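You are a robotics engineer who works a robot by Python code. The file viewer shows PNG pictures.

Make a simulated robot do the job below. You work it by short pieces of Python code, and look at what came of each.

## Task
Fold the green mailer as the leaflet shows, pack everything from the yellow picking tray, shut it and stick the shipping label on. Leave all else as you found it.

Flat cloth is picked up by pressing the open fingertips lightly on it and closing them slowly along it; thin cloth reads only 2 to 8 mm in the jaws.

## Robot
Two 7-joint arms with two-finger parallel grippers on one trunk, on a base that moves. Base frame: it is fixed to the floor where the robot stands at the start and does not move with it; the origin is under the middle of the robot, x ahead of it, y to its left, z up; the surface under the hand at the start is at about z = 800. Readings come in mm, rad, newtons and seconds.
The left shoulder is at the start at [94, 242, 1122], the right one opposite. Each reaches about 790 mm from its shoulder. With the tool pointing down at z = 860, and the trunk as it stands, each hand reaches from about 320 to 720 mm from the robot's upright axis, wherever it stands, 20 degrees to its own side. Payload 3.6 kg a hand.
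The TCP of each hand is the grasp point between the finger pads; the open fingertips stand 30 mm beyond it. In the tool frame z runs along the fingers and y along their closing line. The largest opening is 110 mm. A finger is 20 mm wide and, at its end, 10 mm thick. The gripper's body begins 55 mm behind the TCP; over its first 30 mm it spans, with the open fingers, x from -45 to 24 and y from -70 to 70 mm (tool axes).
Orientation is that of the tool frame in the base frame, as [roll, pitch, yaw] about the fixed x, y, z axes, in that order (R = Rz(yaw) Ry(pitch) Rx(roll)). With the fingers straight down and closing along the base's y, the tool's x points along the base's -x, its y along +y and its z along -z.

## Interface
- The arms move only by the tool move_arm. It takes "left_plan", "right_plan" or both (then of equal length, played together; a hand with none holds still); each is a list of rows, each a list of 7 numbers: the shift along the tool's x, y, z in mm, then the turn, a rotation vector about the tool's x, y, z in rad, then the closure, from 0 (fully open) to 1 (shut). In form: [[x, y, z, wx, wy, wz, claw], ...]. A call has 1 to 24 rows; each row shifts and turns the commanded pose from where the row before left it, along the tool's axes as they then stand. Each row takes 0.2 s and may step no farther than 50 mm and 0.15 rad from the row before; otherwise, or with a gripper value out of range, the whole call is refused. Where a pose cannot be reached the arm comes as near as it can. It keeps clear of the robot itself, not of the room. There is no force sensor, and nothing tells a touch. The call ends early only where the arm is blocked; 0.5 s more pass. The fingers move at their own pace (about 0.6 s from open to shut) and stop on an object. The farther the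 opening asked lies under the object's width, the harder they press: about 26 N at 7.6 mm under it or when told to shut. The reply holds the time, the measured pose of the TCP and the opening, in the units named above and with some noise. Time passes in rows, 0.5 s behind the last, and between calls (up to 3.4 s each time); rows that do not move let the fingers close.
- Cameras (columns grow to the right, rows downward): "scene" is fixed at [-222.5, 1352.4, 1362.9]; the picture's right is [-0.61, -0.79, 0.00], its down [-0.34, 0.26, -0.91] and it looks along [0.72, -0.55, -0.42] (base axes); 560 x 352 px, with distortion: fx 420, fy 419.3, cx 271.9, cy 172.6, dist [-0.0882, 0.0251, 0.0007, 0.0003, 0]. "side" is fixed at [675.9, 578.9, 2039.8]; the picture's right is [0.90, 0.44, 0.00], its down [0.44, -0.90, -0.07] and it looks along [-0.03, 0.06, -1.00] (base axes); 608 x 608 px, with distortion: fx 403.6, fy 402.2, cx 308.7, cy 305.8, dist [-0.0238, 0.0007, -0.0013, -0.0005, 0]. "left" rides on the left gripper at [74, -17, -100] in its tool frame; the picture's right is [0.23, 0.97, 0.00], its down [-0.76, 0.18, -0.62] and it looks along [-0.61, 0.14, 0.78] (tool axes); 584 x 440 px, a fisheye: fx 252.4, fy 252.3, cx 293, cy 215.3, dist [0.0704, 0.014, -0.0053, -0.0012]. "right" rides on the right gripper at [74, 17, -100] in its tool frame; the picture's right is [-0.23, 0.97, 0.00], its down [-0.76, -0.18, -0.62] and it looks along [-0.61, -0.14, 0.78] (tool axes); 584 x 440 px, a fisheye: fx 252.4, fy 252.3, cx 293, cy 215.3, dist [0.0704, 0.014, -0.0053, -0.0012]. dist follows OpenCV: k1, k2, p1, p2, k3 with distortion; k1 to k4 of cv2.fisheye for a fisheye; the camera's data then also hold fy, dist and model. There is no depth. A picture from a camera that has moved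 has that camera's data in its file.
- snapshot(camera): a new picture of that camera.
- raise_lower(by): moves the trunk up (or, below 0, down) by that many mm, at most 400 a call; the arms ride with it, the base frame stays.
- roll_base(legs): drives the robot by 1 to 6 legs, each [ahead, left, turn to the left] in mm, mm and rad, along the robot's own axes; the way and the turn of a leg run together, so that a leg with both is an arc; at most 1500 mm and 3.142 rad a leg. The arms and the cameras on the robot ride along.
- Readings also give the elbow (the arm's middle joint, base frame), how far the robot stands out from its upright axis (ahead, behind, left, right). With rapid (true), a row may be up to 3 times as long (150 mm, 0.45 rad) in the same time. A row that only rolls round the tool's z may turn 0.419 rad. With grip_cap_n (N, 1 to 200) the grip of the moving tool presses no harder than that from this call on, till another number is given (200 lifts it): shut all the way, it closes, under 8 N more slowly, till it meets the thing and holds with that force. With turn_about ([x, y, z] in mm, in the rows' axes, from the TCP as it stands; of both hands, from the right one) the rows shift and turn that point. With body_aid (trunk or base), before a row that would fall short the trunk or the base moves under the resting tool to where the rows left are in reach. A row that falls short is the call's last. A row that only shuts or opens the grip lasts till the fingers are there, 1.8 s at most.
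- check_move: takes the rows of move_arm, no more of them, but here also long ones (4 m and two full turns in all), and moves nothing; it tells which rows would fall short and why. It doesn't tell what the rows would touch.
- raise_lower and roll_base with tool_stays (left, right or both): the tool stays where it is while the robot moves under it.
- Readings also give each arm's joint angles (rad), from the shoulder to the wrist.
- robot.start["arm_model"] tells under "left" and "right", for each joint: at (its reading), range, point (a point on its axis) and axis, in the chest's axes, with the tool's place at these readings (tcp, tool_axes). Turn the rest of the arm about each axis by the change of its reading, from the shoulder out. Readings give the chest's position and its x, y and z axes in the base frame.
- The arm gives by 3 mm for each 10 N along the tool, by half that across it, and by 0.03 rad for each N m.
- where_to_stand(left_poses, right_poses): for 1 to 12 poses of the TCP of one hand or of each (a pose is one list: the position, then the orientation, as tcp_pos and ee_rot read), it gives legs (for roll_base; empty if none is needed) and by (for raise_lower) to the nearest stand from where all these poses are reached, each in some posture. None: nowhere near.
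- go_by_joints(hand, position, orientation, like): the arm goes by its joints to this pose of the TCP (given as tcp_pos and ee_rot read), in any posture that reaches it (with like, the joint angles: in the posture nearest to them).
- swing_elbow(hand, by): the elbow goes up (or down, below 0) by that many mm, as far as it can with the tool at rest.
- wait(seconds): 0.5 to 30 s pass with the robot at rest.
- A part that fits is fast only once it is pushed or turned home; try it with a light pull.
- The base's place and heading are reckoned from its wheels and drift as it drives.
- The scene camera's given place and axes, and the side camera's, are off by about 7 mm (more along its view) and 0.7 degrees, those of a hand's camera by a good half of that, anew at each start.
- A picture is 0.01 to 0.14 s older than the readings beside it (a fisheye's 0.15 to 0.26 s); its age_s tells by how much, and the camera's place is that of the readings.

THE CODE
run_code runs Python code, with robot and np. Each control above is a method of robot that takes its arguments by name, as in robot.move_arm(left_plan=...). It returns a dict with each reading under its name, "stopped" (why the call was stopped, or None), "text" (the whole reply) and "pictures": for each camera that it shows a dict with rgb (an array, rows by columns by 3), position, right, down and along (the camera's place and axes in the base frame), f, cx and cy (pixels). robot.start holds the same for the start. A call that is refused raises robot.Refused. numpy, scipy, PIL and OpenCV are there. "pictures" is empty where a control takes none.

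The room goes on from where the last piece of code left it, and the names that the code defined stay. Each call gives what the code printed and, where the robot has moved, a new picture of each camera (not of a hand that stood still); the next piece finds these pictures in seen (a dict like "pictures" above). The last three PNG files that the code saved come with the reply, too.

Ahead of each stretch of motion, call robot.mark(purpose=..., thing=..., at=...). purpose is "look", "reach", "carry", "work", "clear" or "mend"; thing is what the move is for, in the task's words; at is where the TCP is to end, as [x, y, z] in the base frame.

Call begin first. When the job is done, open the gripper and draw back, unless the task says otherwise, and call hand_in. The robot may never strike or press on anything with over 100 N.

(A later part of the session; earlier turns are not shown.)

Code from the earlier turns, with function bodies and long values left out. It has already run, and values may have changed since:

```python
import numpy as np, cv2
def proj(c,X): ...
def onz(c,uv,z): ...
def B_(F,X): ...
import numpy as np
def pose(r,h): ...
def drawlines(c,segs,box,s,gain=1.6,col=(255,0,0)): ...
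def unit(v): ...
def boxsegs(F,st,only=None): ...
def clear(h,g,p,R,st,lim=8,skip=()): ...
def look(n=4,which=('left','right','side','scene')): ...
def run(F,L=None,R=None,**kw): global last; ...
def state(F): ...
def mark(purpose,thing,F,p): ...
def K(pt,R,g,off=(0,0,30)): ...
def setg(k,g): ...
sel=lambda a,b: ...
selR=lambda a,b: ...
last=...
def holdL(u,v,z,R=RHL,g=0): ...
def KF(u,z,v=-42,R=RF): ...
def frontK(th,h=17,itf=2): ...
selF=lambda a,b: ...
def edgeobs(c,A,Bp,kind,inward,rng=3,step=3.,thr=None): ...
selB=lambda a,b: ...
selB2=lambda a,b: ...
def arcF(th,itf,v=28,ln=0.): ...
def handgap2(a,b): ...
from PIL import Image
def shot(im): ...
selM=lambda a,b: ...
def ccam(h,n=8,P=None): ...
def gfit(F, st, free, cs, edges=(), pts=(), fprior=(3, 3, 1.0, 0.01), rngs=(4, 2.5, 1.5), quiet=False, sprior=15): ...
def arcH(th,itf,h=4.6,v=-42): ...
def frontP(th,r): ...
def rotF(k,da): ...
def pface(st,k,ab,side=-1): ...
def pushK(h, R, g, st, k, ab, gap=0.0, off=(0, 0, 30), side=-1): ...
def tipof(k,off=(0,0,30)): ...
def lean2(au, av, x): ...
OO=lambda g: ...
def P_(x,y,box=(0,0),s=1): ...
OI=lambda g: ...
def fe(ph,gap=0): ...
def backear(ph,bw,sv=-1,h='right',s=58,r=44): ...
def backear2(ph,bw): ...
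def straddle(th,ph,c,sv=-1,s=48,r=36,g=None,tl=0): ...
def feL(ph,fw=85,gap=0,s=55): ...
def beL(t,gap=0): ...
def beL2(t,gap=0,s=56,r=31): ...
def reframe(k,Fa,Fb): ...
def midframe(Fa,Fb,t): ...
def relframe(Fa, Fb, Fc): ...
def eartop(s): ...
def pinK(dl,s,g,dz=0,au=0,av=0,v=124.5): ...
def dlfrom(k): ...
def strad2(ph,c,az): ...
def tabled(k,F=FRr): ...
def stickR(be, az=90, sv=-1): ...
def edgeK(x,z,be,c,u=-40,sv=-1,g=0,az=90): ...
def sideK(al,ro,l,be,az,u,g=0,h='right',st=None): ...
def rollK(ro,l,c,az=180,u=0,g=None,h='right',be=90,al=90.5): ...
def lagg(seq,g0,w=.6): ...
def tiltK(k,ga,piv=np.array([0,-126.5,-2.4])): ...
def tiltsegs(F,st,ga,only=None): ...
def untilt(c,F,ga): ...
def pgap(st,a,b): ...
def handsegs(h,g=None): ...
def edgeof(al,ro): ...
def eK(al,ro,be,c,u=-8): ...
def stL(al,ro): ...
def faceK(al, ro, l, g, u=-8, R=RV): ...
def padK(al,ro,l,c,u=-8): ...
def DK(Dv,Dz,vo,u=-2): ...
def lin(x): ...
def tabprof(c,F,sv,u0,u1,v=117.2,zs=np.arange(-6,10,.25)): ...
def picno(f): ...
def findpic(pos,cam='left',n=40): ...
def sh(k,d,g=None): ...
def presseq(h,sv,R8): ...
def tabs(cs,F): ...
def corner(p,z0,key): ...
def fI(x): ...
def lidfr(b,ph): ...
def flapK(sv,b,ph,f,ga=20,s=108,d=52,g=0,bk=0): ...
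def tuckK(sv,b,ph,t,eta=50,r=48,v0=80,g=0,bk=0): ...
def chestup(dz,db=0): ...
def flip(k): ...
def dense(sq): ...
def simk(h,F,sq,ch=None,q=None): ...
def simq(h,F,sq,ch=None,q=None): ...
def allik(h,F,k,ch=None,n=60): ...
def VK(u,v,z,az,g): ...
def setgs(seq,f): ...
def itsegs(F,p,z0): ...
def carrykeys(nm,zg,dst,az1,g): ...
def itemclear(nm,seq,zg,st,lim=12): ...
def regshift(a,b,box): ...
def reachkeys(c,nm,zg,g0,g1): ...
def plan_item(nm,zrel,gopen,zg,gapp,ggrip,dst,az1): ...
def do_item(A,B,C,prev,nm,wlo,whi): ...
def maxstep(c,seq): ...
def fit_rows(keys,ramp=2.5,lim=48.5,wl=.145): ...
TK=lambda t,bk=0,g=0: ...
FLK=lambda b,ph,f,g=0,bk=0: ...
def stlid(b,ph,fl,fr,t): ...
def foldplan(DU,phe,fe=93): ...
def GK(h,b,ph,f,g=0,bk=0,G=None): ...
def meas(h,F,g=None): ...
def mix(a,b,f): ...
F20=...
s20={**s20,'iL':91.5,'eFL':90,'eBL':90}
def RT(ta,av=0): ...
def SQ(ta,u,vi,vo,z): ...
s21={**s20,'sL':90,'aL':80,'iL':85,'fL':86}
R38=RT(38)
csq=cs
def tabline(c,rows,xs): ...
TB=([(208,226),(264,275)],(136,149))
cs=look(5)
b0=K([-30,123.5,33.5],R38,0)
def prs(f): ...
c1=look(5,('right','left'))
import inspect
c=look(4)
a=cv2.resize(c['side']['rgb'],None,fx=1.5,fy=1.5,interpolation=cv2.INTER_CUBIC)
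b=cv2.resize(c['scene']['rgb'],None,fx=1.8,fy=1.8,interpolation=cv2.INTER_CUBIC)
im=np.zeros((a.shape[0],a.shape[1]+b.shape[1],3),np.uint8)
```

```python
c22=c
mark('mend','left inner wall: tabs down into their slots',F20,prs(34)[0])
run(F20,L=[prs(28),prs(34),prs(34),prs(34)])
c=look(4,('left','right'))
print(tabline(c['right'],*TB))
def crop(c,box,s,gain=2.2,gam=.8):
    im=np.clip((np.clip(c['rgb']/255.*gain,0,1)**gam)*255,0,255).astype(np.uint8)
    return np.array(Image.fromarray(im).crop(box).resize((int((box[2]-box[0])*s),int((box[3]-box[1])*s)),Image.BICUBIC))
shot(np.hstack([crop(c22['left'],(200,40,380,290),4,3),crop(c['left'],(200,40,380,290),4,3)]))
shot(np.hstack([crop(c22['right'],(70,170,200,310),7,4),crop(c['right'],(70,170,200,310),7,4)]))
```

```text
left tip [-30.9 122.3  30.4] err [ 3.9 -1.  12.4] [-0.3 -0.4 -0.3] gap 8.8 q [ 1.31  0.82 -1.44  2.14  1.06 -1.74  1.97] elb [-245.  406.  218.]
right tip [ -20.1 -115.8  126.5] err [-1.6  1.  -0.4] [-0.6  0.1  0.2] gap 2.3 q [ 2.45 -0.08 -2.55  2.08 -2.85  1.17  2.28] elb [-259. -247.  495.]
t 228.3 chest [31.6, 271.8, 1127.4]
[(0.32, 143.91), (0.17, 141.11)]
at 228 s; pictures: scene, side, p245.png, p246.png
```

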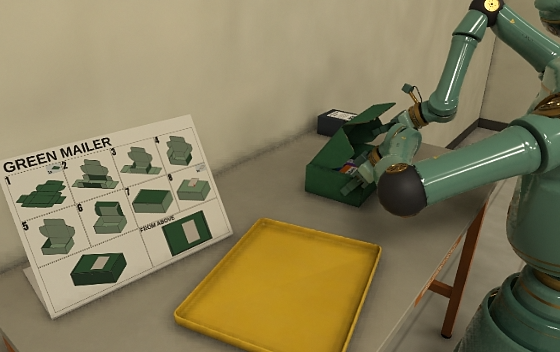

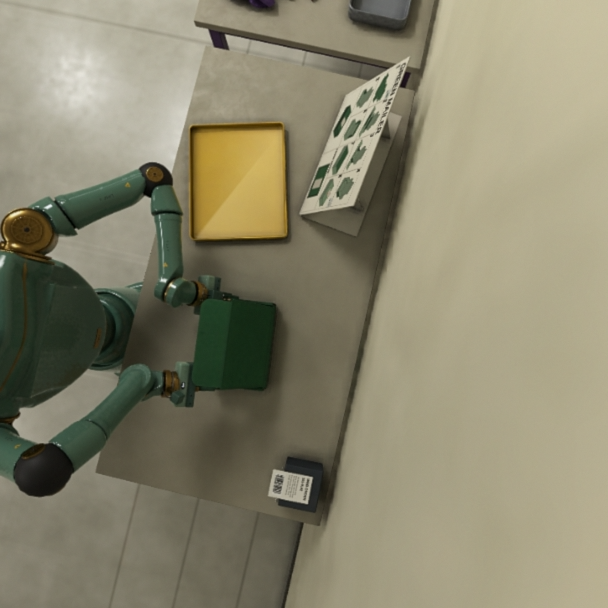

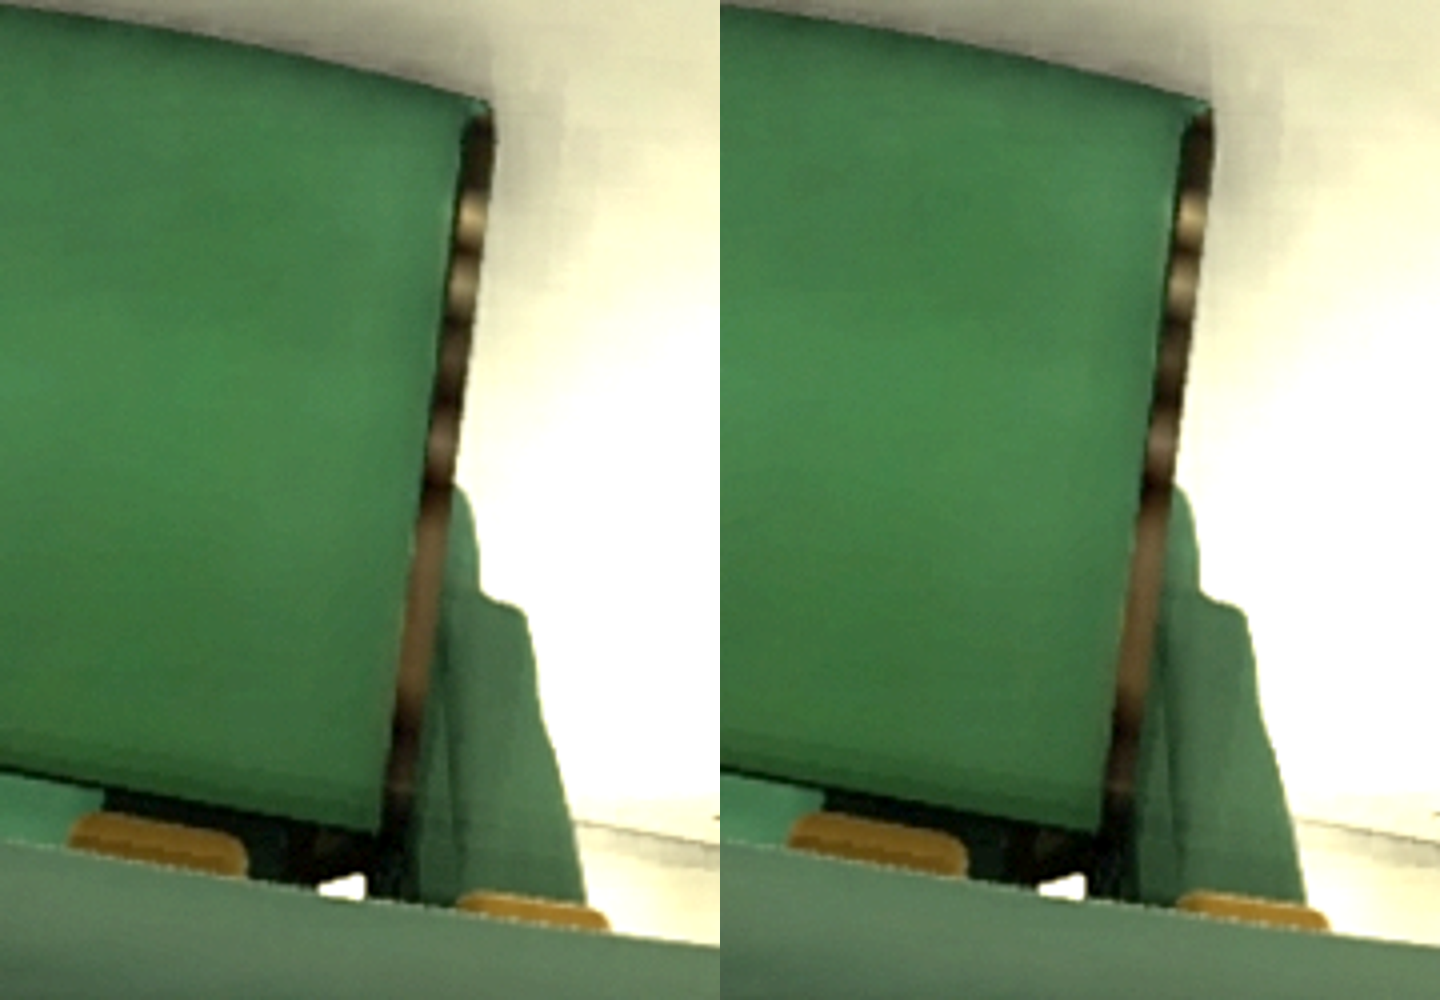

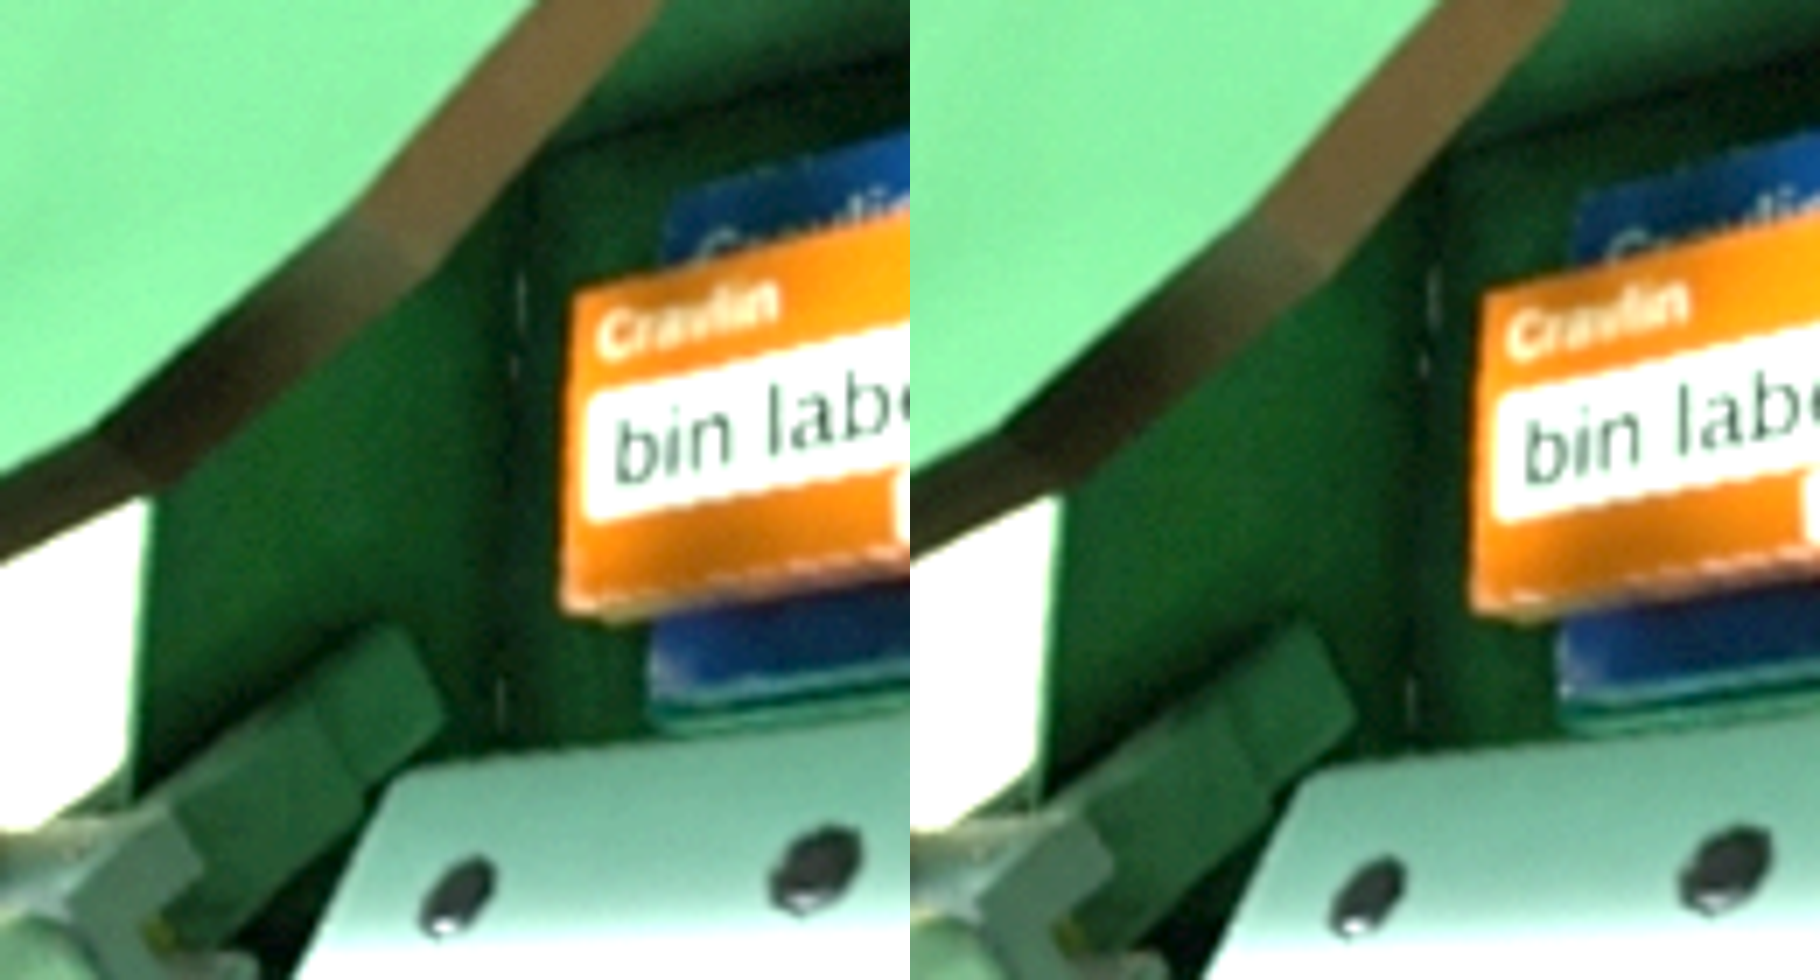

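```python
c=look(8,('left','right'))
cl=c['left']; print(B_(F20,cl['position']))
bx=(255,225,325,275)
def ov(c,F,st,only,box,s,gain=5,gam=.7,col=(255,0,0)):
    im=crop(c,box,s,gain,gam)
    for a,b in boxsegs(F,st,only):
        q=proj(c,np.linspace(a,b,24))
        if (q<-5000).any(): continue
        q=((q+.5-np.array(box[:2]))*s-.5)
        cv2.polylines(im,[(q*16).astype(np.int32)],False,col,1,cv2.LINE_AA,4)
    return im
shot(crop(cl,bx,22,9,.7))
shot(ov(cl,F20,{**s21,'aL':90,'iL':90},['f','sL','aL','iL','eFL'],(200,40,380,290),5))
```

```text
[-156.41  112.35   84.62]
at 228 s; pictures: p247.png, p248.png
```

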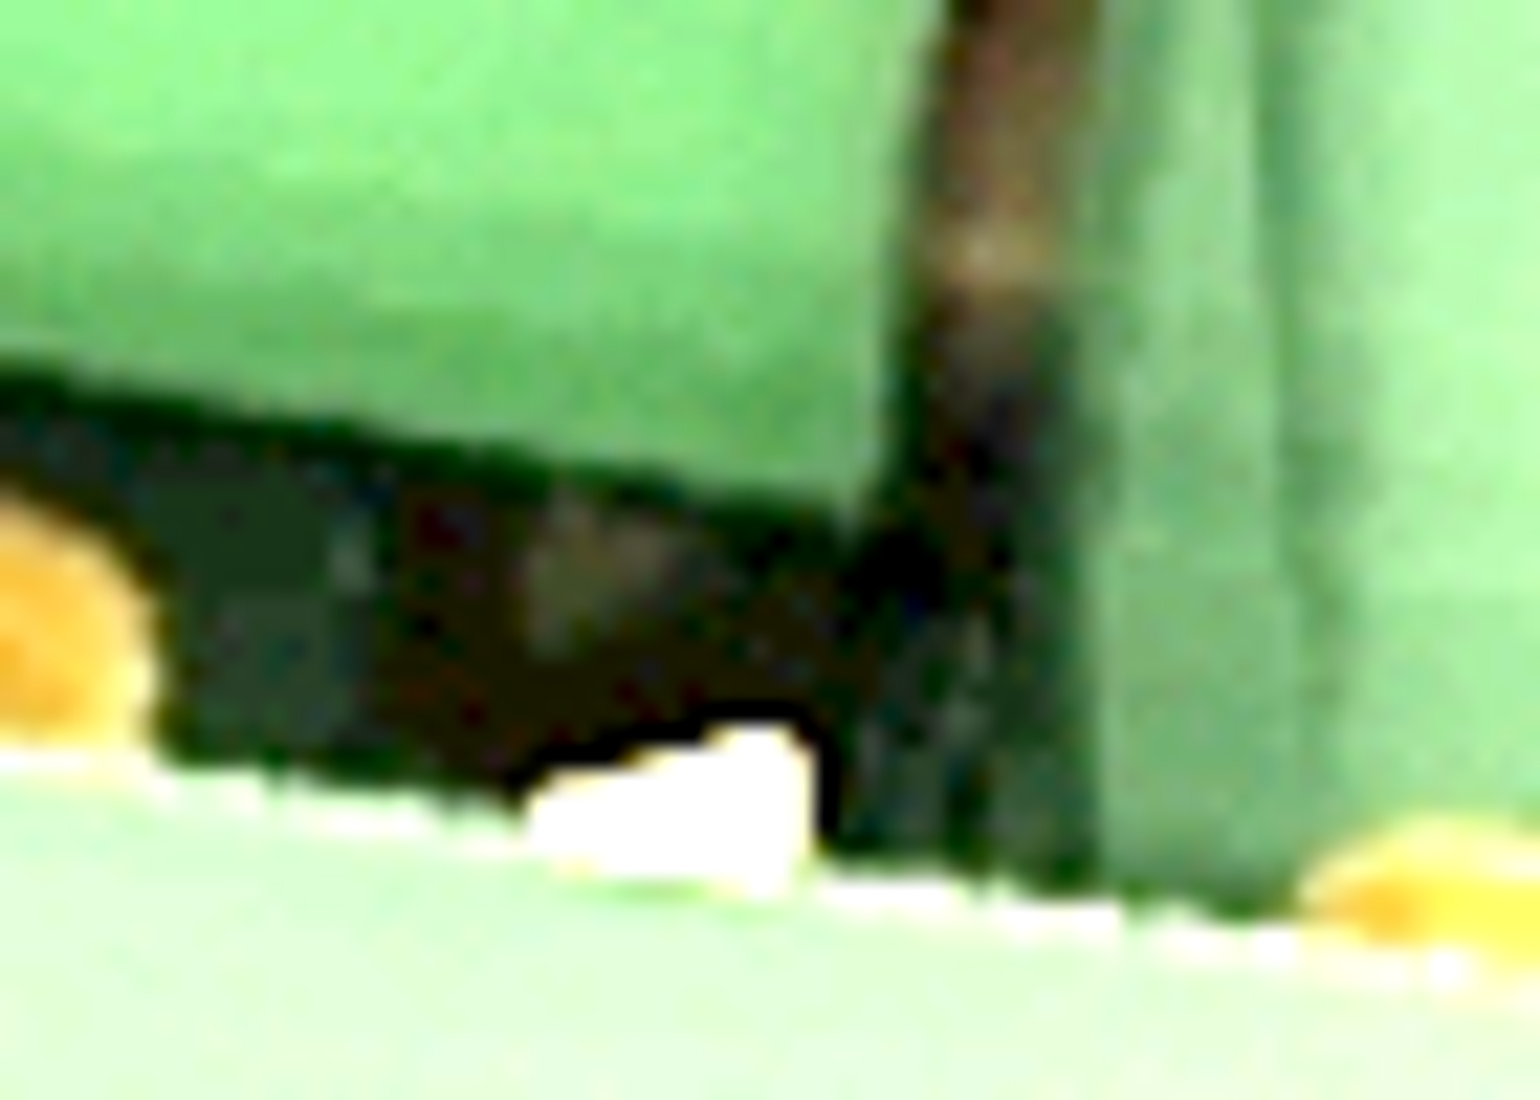

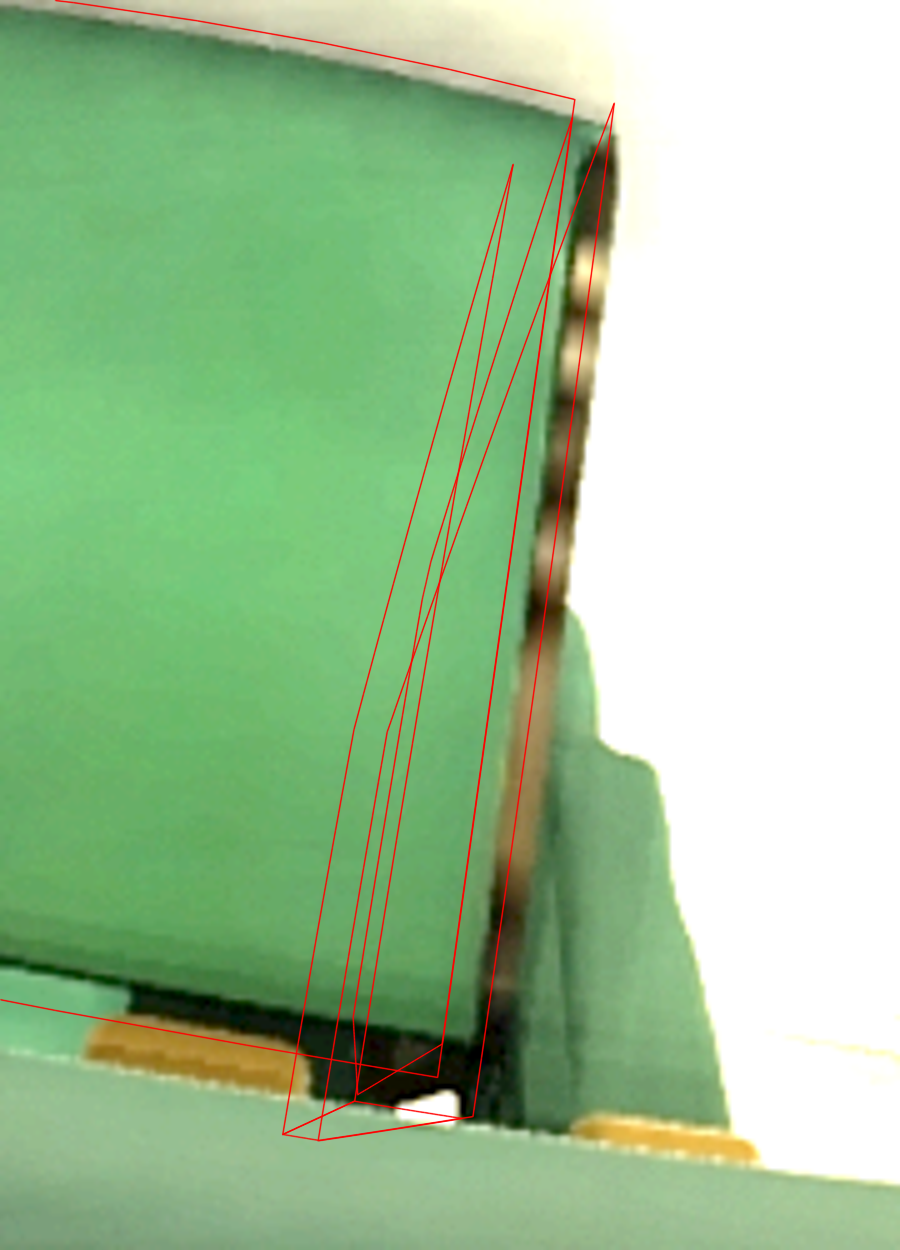

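```python
cl0=cl
run(F20,L=[prs(41),prs(48),prs(48),prs(48)])
c=look(8,('left',))
shot(np.hstack([crop(cl0['rgb'] is None or cl0,(262,232,312,272),18,9,.7),crop(c['left'],(262,232,312,272),18,9,.7)]))
```

```text
left tip [-33.3 122.4  29.2] err [ 3.4 -0.9 17.5] [-0.4 -0.7 -0.2] gap 9.1 q [ 1.3   0.82 -1.44  2.14  1.04 -1.73  1.98] elb [-249.  403.  214.]
right tip [ -21.8 -115.6  124.9] err [-3.3  1.3 -1.9] [-0.6  0.5  0.1] gap 2.3 q [ 2.45 -0.08 -2.55  2.08 -2.85  1.16  2.28] elb [-260. -247.  497.]
t 229.2 chest [31.4, 271.5, 1127.3]
at 229 s; pictures: scene, side, p249.png
```

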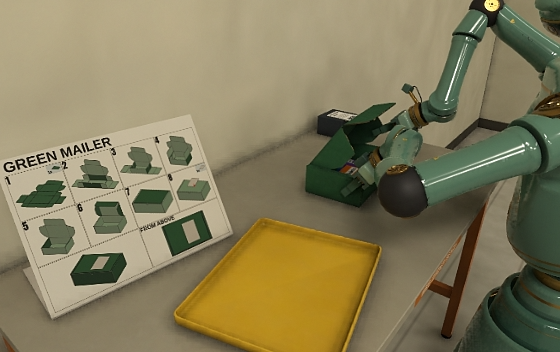

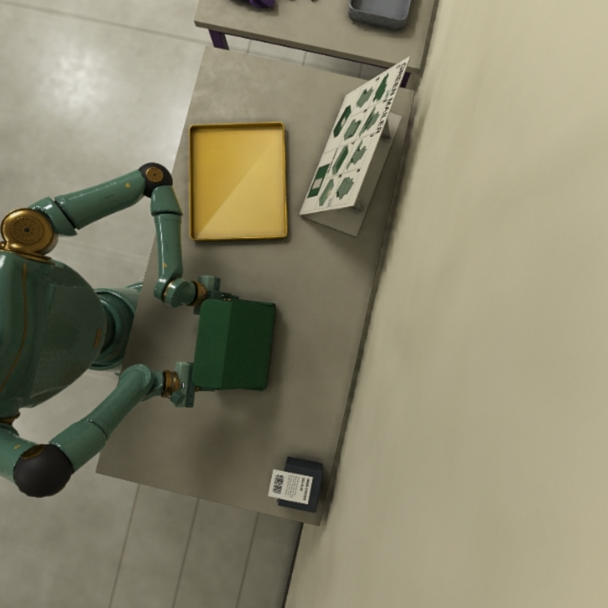

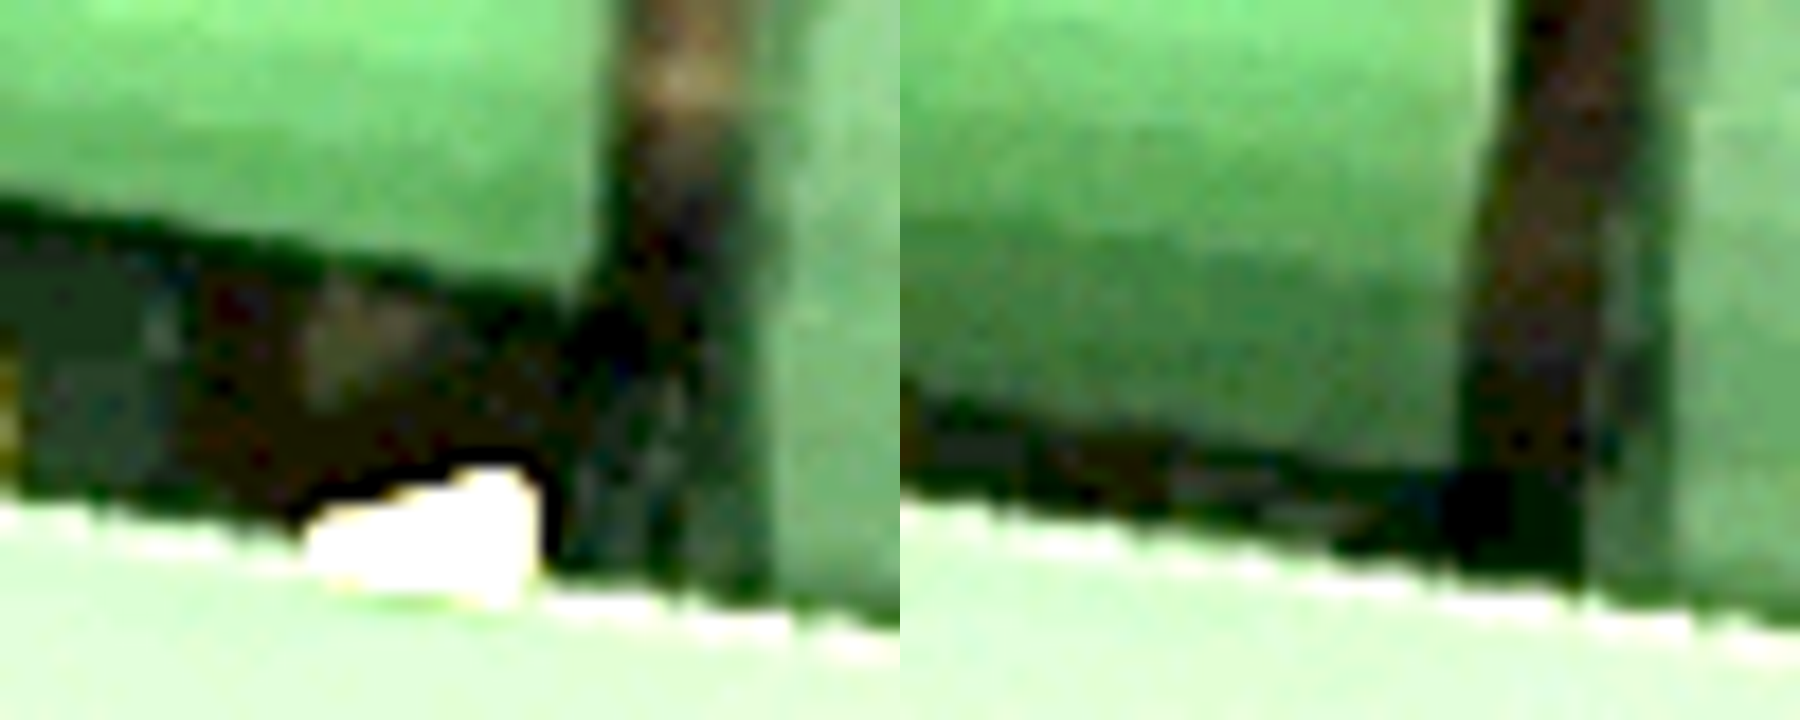

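```python
c1=look(8,('left','right'))
print(tabline(c1['right'],*TB))
shot(np.hstack([crop(cl0,(200,40,380,290),4,4),crop(c1['left'],(200,40,380,290),4,4)]))
shot(np.hstack([crop(c22['right'],(70,170,200,310),7,4),crop(c1['right'],(70,170,200,310),7,4)]))
shot(np.hstack([crop(c22['right'],(120,180,170,290),12,9,.7),crop(c1['right'],(120,180,170,290),12,9,.7)]))
```

```text
[(0.22, 143.89), (0.15, 141.37)]
at 229 s; pictures: p250.png, p251.png, p252.png
```

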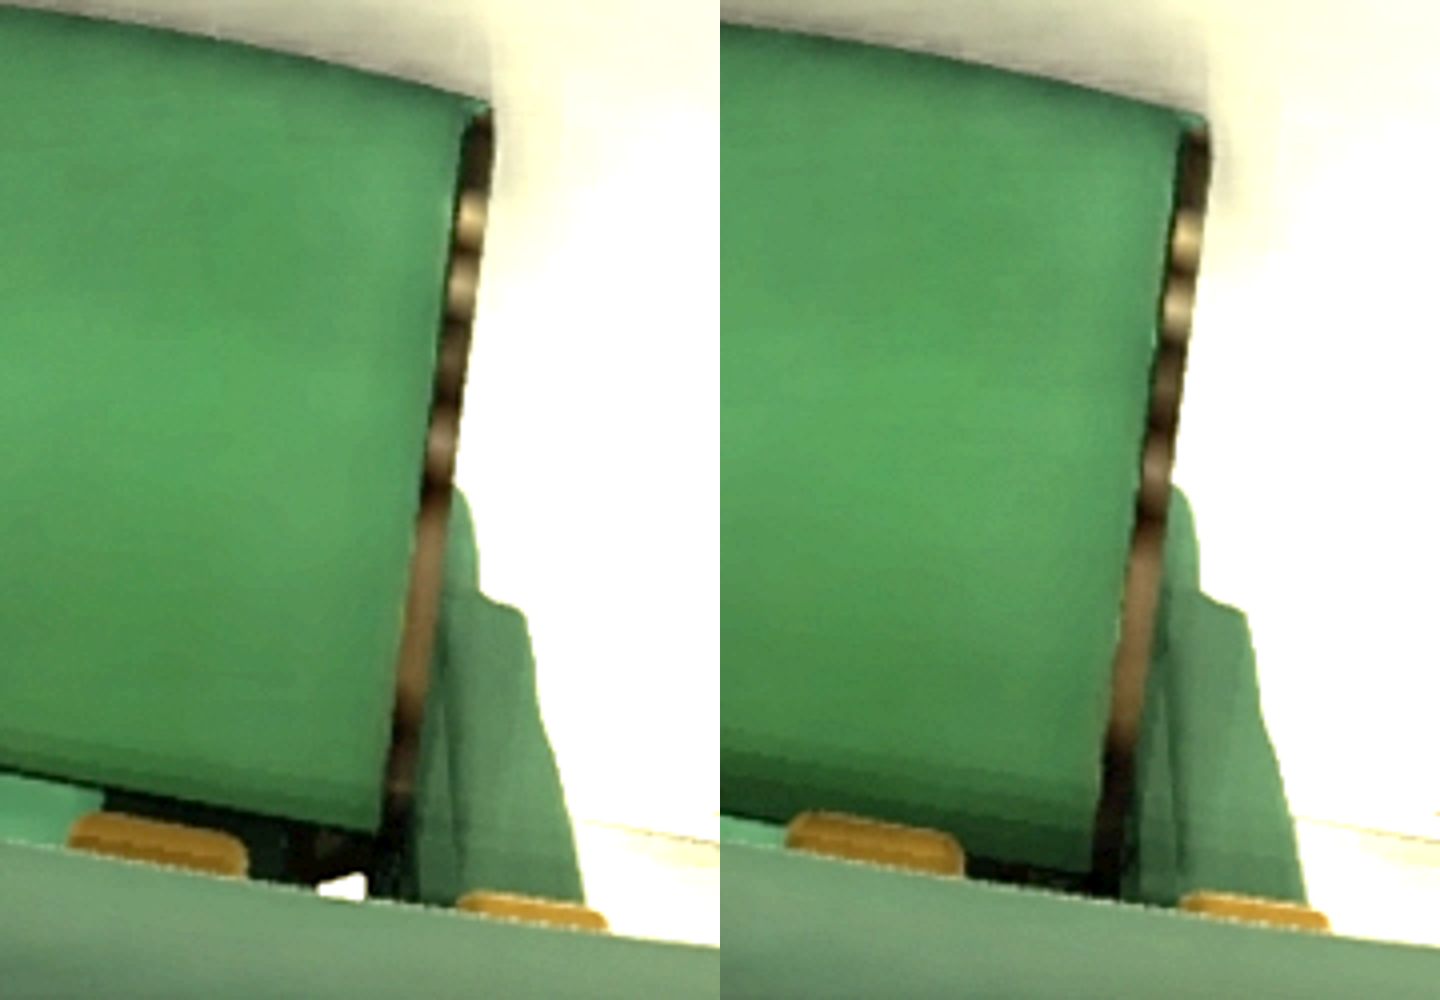

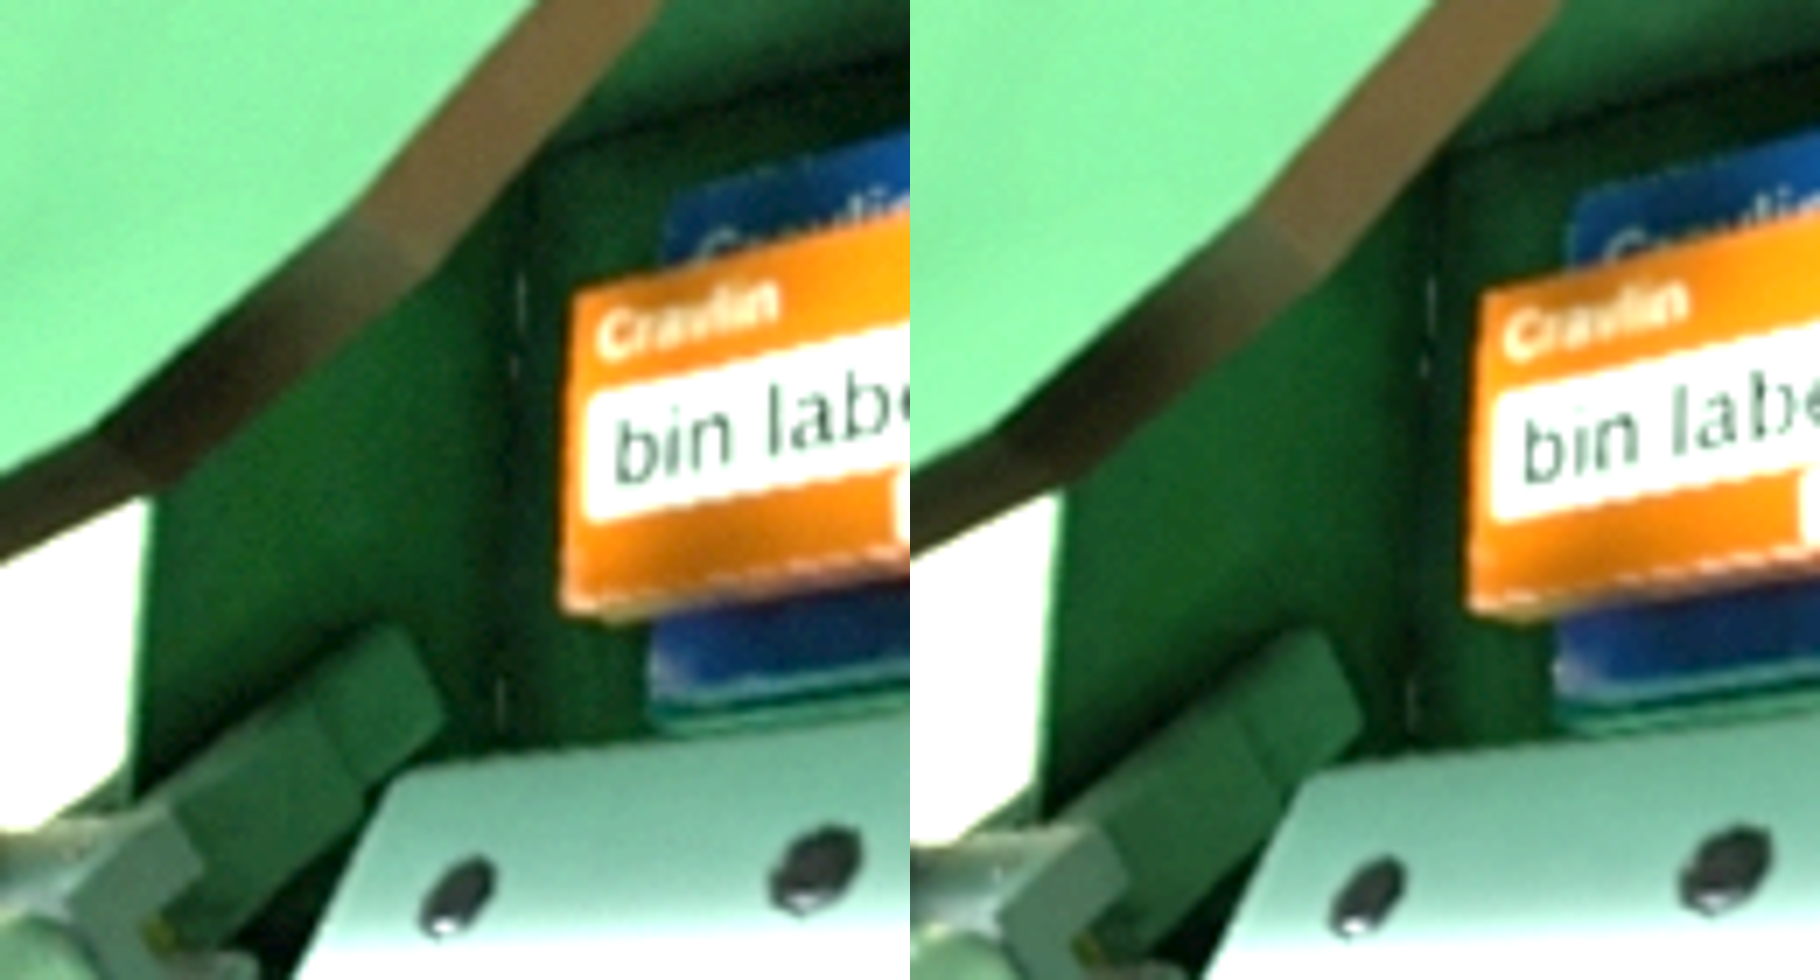

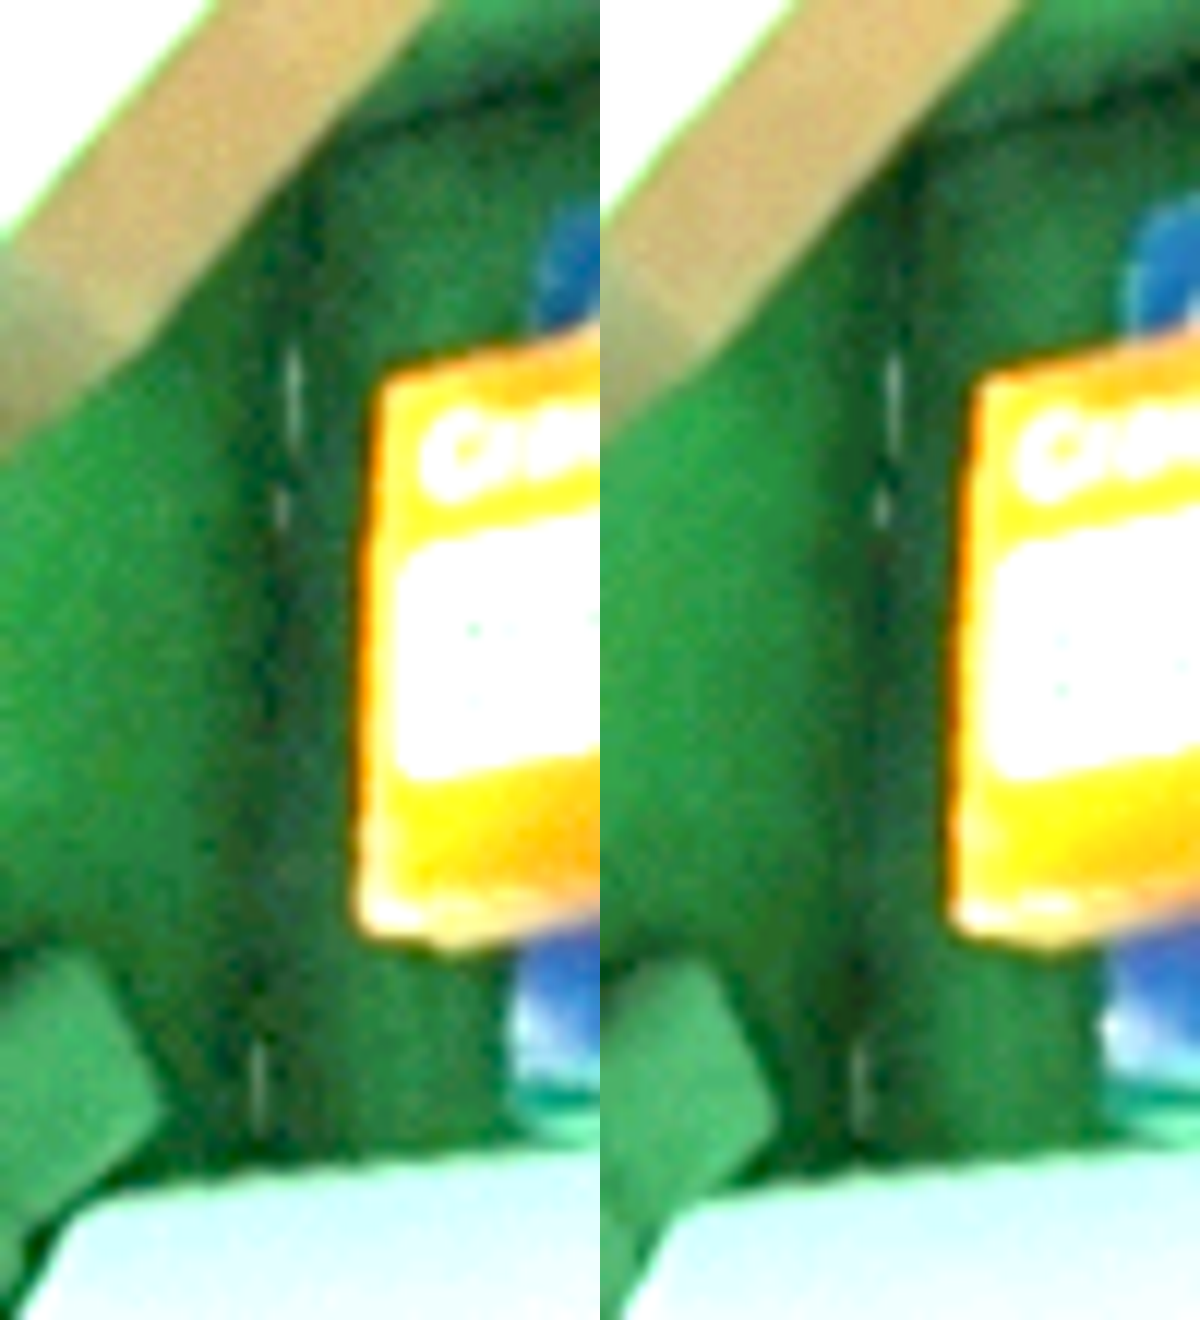

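```python
print(B_(F20,c1['right']['position']))
for nm,cc in (('22',c22['right']),('48',c1['right'])):
    im=cc['rgb'].astype(float)
    for y0,y1 in ((245,250),(258,263),(272,277)):
        print(nm,y0,'G',im[y0:y1,84:98,1].mean(0).round(0))
        print(nm,y0,'R',im[y0:y1,84:98,0].mean(0).round(0))
shot(np.hstack([crop(c22['right'],(78,232,118,295),18,4,.8),crop(c1['right'],(78,232,118,295),18,4,.8)]))
shot(ov(c1['right'],F20,{**s21,'aL':90,'iL':90},['f','sL','aL','iL','base','b'],(70,150,200,310),8,4,.8))
```

```text
[ -93.61 -135.27  256.72]
22 245 G [117. 118. 118. 120. 118.  89.  57.  32.  17.  14.  14.  14.  14.  15.]
22 245 R [112. 113. 113. 114. 108.  73.  39.  15.   3.   2.   3.   3.   3.   4.]
22 258 G [116. 116. 118. 113.  79.  51.  27.  15.  14.  14.  14.  14.  14.  14.]
22 258 R [111. 111. 111. 103.  64.  33.  11.   2.   2.   3.   3.   3.   3.   3.]
22 272 G [116. 116. 112.  77.  47.  24.   9.   7.   7.   6.   6.   5.   5.   4.]
22 272 R [110. 110. 103.  64.  31.  10.   0.   0.   2.   2.   1.   1.   1.   1.]
48 245 G [119. 119. 120. 122. 119.  90.  58.  32.  17.  14.  14.  15.  15.  16.]
48 245 R [113. 114. 114. 115. 110.  75.  39.  15.   2.   2.   3.   3.   3.   3.]
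48 258 G [117. 117. 118. 113.  79.  51.  28.  16.  15.  15.  15.  15.  15.  15.]
48 258 R [112. 112. 112. 103.  64.  33.  11.   2.   3.   4.   4.   4.   4.   4.]
48 272 G [116. 117. 111.  76.  47.  25.  11.   9.   9.   8.   8.   7.   7.   6.]
48 272 R [111. 111. 102.  62.  31.  10.   0.   1.   2.   2.   2.   2.   1.   1.]
at 229 s; pictures: p253.png, p254.png
```

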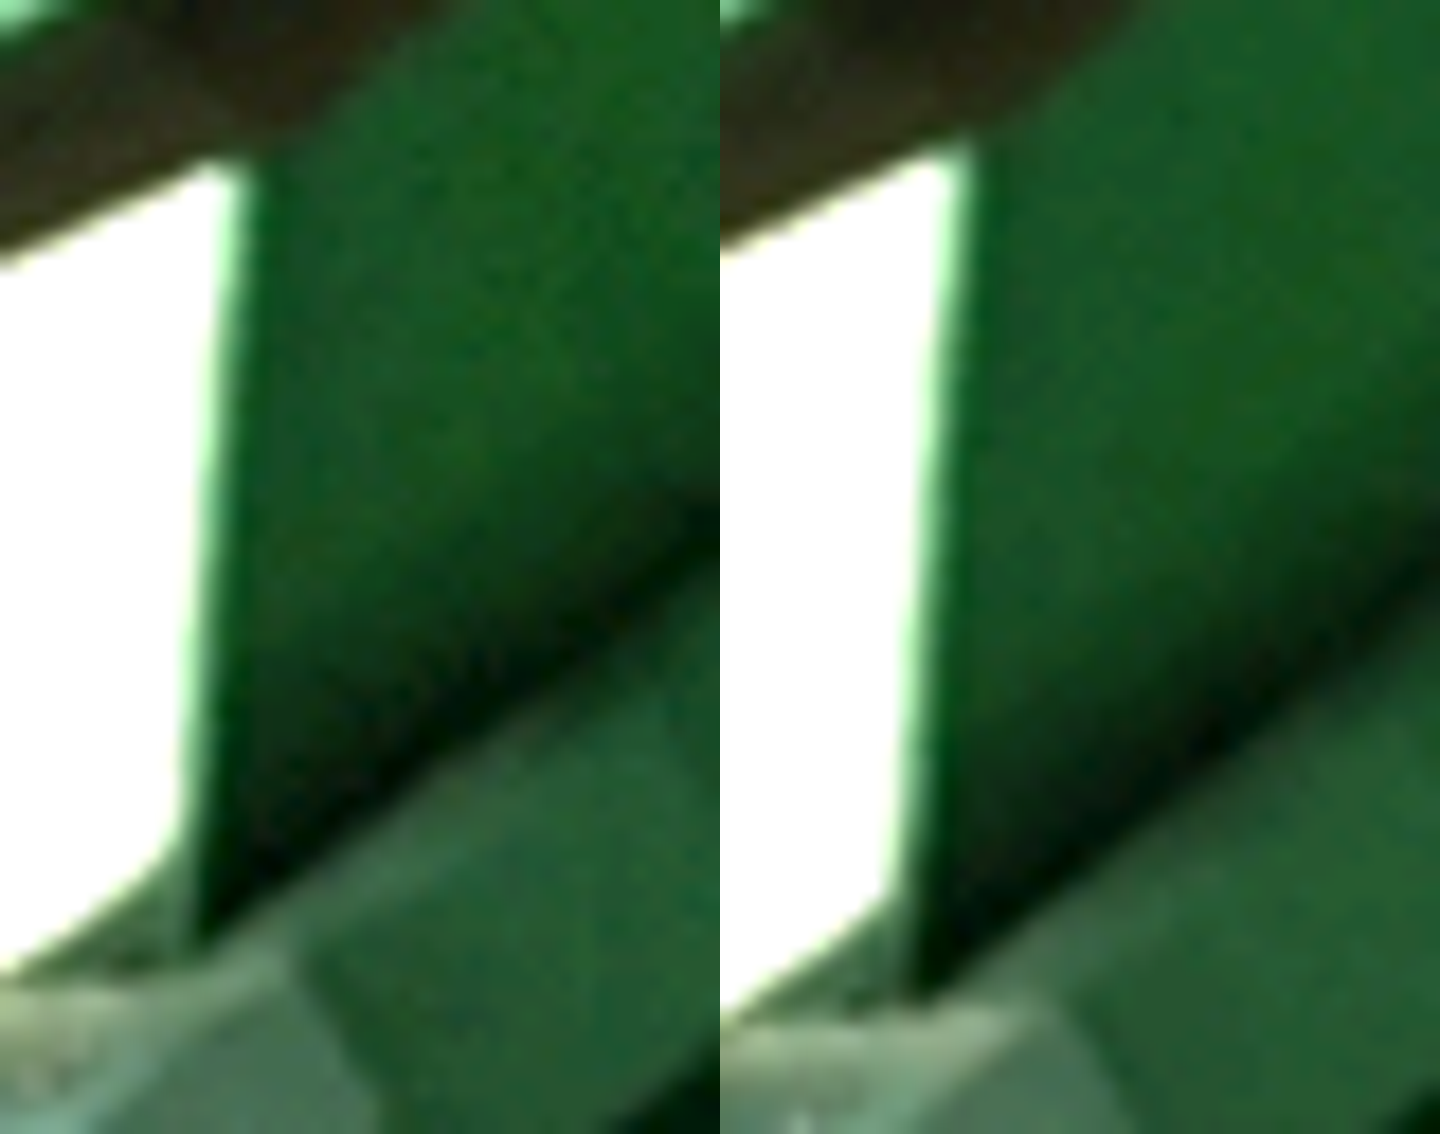

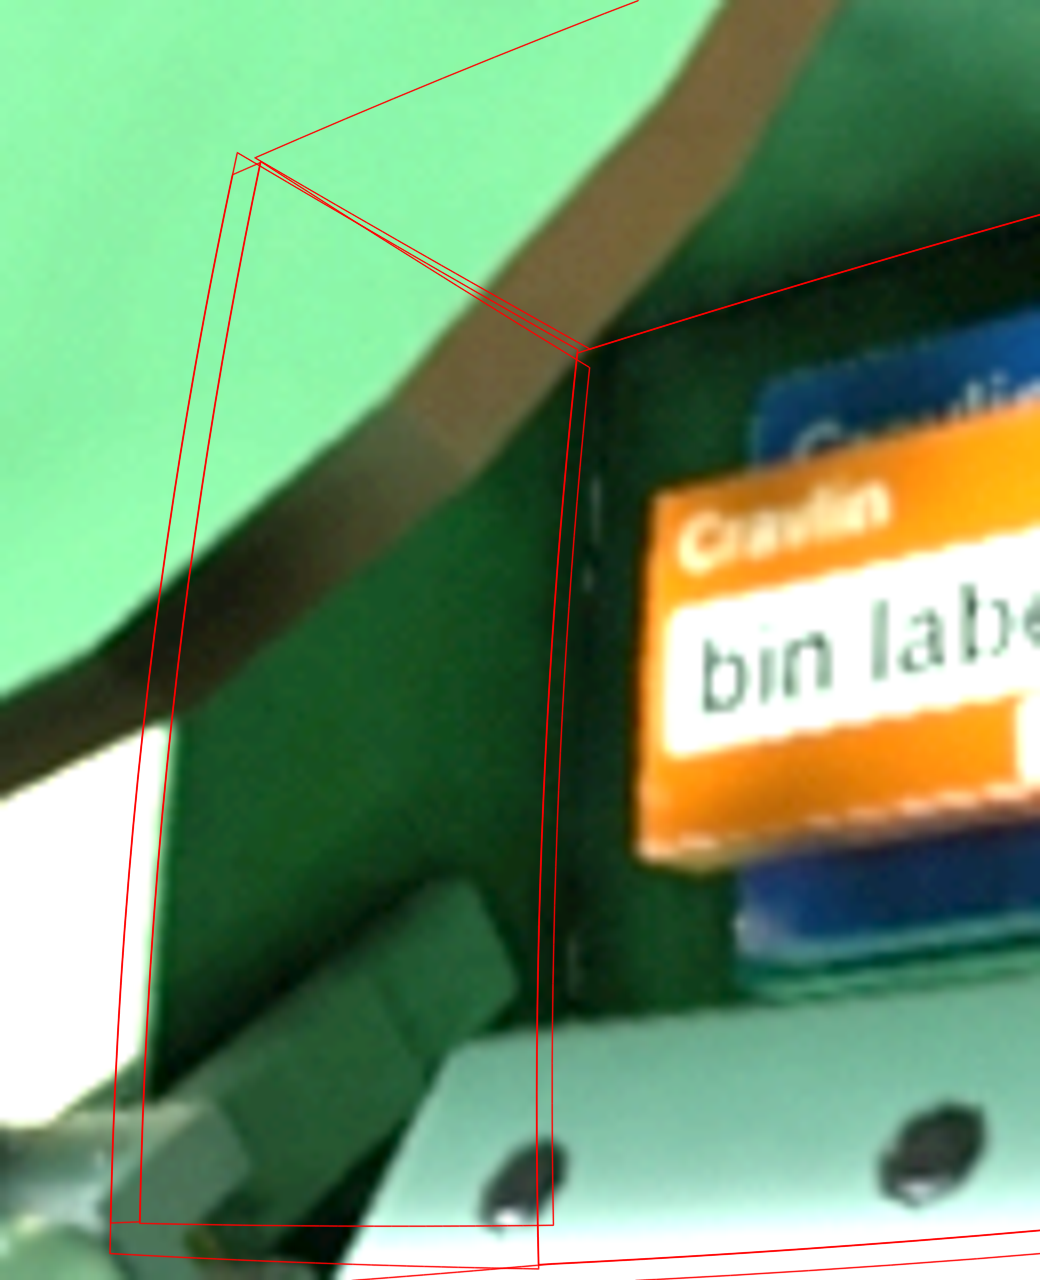

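```python
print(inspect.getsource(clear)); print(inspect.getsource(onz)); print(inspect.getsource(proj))
cl=c1['left']; p,R=pose(last,'left')
def rayT(c,uv,p,R):
    a=onz(c,uv,800.); d=unit(np.array(a,float)-c['position']); 
    if d@c['along']<0: d=-d
    return R.T@(c['position']-p),R.T@d
for nm,uv in [('plate L',(76,225)),('plate mid',(290,264)),('plate R',(476,287)),('plate back L',(28,284)),('plate back mid',(290,345)),('yel in a',(218,250)),('yel in b',(240,245)),('yel in c',(260,252)),('yel out a',(316,266)),('yel out b',(352,272))]:
    o,d=rayT(cl,uv,p,R)
    print(nm,[ (o+d*(x-o[0])/d[0]).round(1).tolist() for x in (24,18,12)])
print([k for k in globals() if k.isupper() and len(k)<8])
```

```text
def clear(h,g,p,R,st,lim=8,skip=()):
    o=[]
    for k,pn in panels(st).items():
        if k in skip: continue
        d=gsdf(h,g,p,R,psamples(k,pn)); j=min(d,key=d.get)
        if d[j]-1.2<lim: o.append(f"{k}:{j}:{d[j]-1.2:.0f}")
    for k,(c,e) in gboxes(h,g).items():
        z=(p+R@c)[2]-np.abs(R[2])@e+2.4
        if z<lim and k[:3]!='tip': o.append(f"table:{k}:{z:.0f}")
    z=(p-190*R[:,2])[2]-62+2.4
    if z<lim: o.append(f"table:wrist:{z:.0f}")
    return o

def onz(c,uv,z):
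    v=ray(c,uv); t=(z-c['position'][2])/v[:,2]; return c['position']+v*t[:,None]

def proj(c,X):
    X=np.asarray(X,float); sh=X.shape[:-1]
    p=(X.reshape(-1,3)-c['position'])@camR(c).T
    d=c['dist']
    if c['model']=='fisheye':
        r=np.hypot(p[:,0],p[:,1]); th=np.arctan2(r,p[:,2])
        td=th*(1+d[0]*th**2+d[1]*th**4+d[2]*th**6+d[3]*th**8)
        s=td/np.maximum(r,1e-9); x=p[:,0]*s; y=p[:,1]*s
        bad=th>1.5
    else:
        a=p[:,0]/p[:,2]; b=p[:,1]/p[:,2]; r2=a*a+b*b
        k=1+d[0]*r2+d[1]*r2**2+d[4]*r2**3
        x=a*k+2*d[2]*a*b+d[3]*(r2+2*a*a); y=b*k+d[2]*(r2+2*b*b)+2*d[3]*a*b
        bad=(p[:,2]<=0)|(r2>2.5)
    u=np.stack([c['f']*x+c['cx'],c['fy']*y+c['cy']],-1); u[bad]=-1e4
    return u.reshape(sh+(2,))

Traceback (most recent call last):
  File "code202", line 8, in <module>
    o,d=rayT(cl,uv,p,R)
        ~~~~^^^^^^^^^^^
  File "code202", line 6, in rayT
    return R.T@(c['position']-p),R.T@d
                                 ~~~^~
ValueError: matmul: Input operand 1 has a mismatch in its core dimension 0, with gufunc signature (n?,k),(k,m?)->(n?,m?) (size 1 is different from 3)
at 229 s; pictures: none, as the robot has not moved
```

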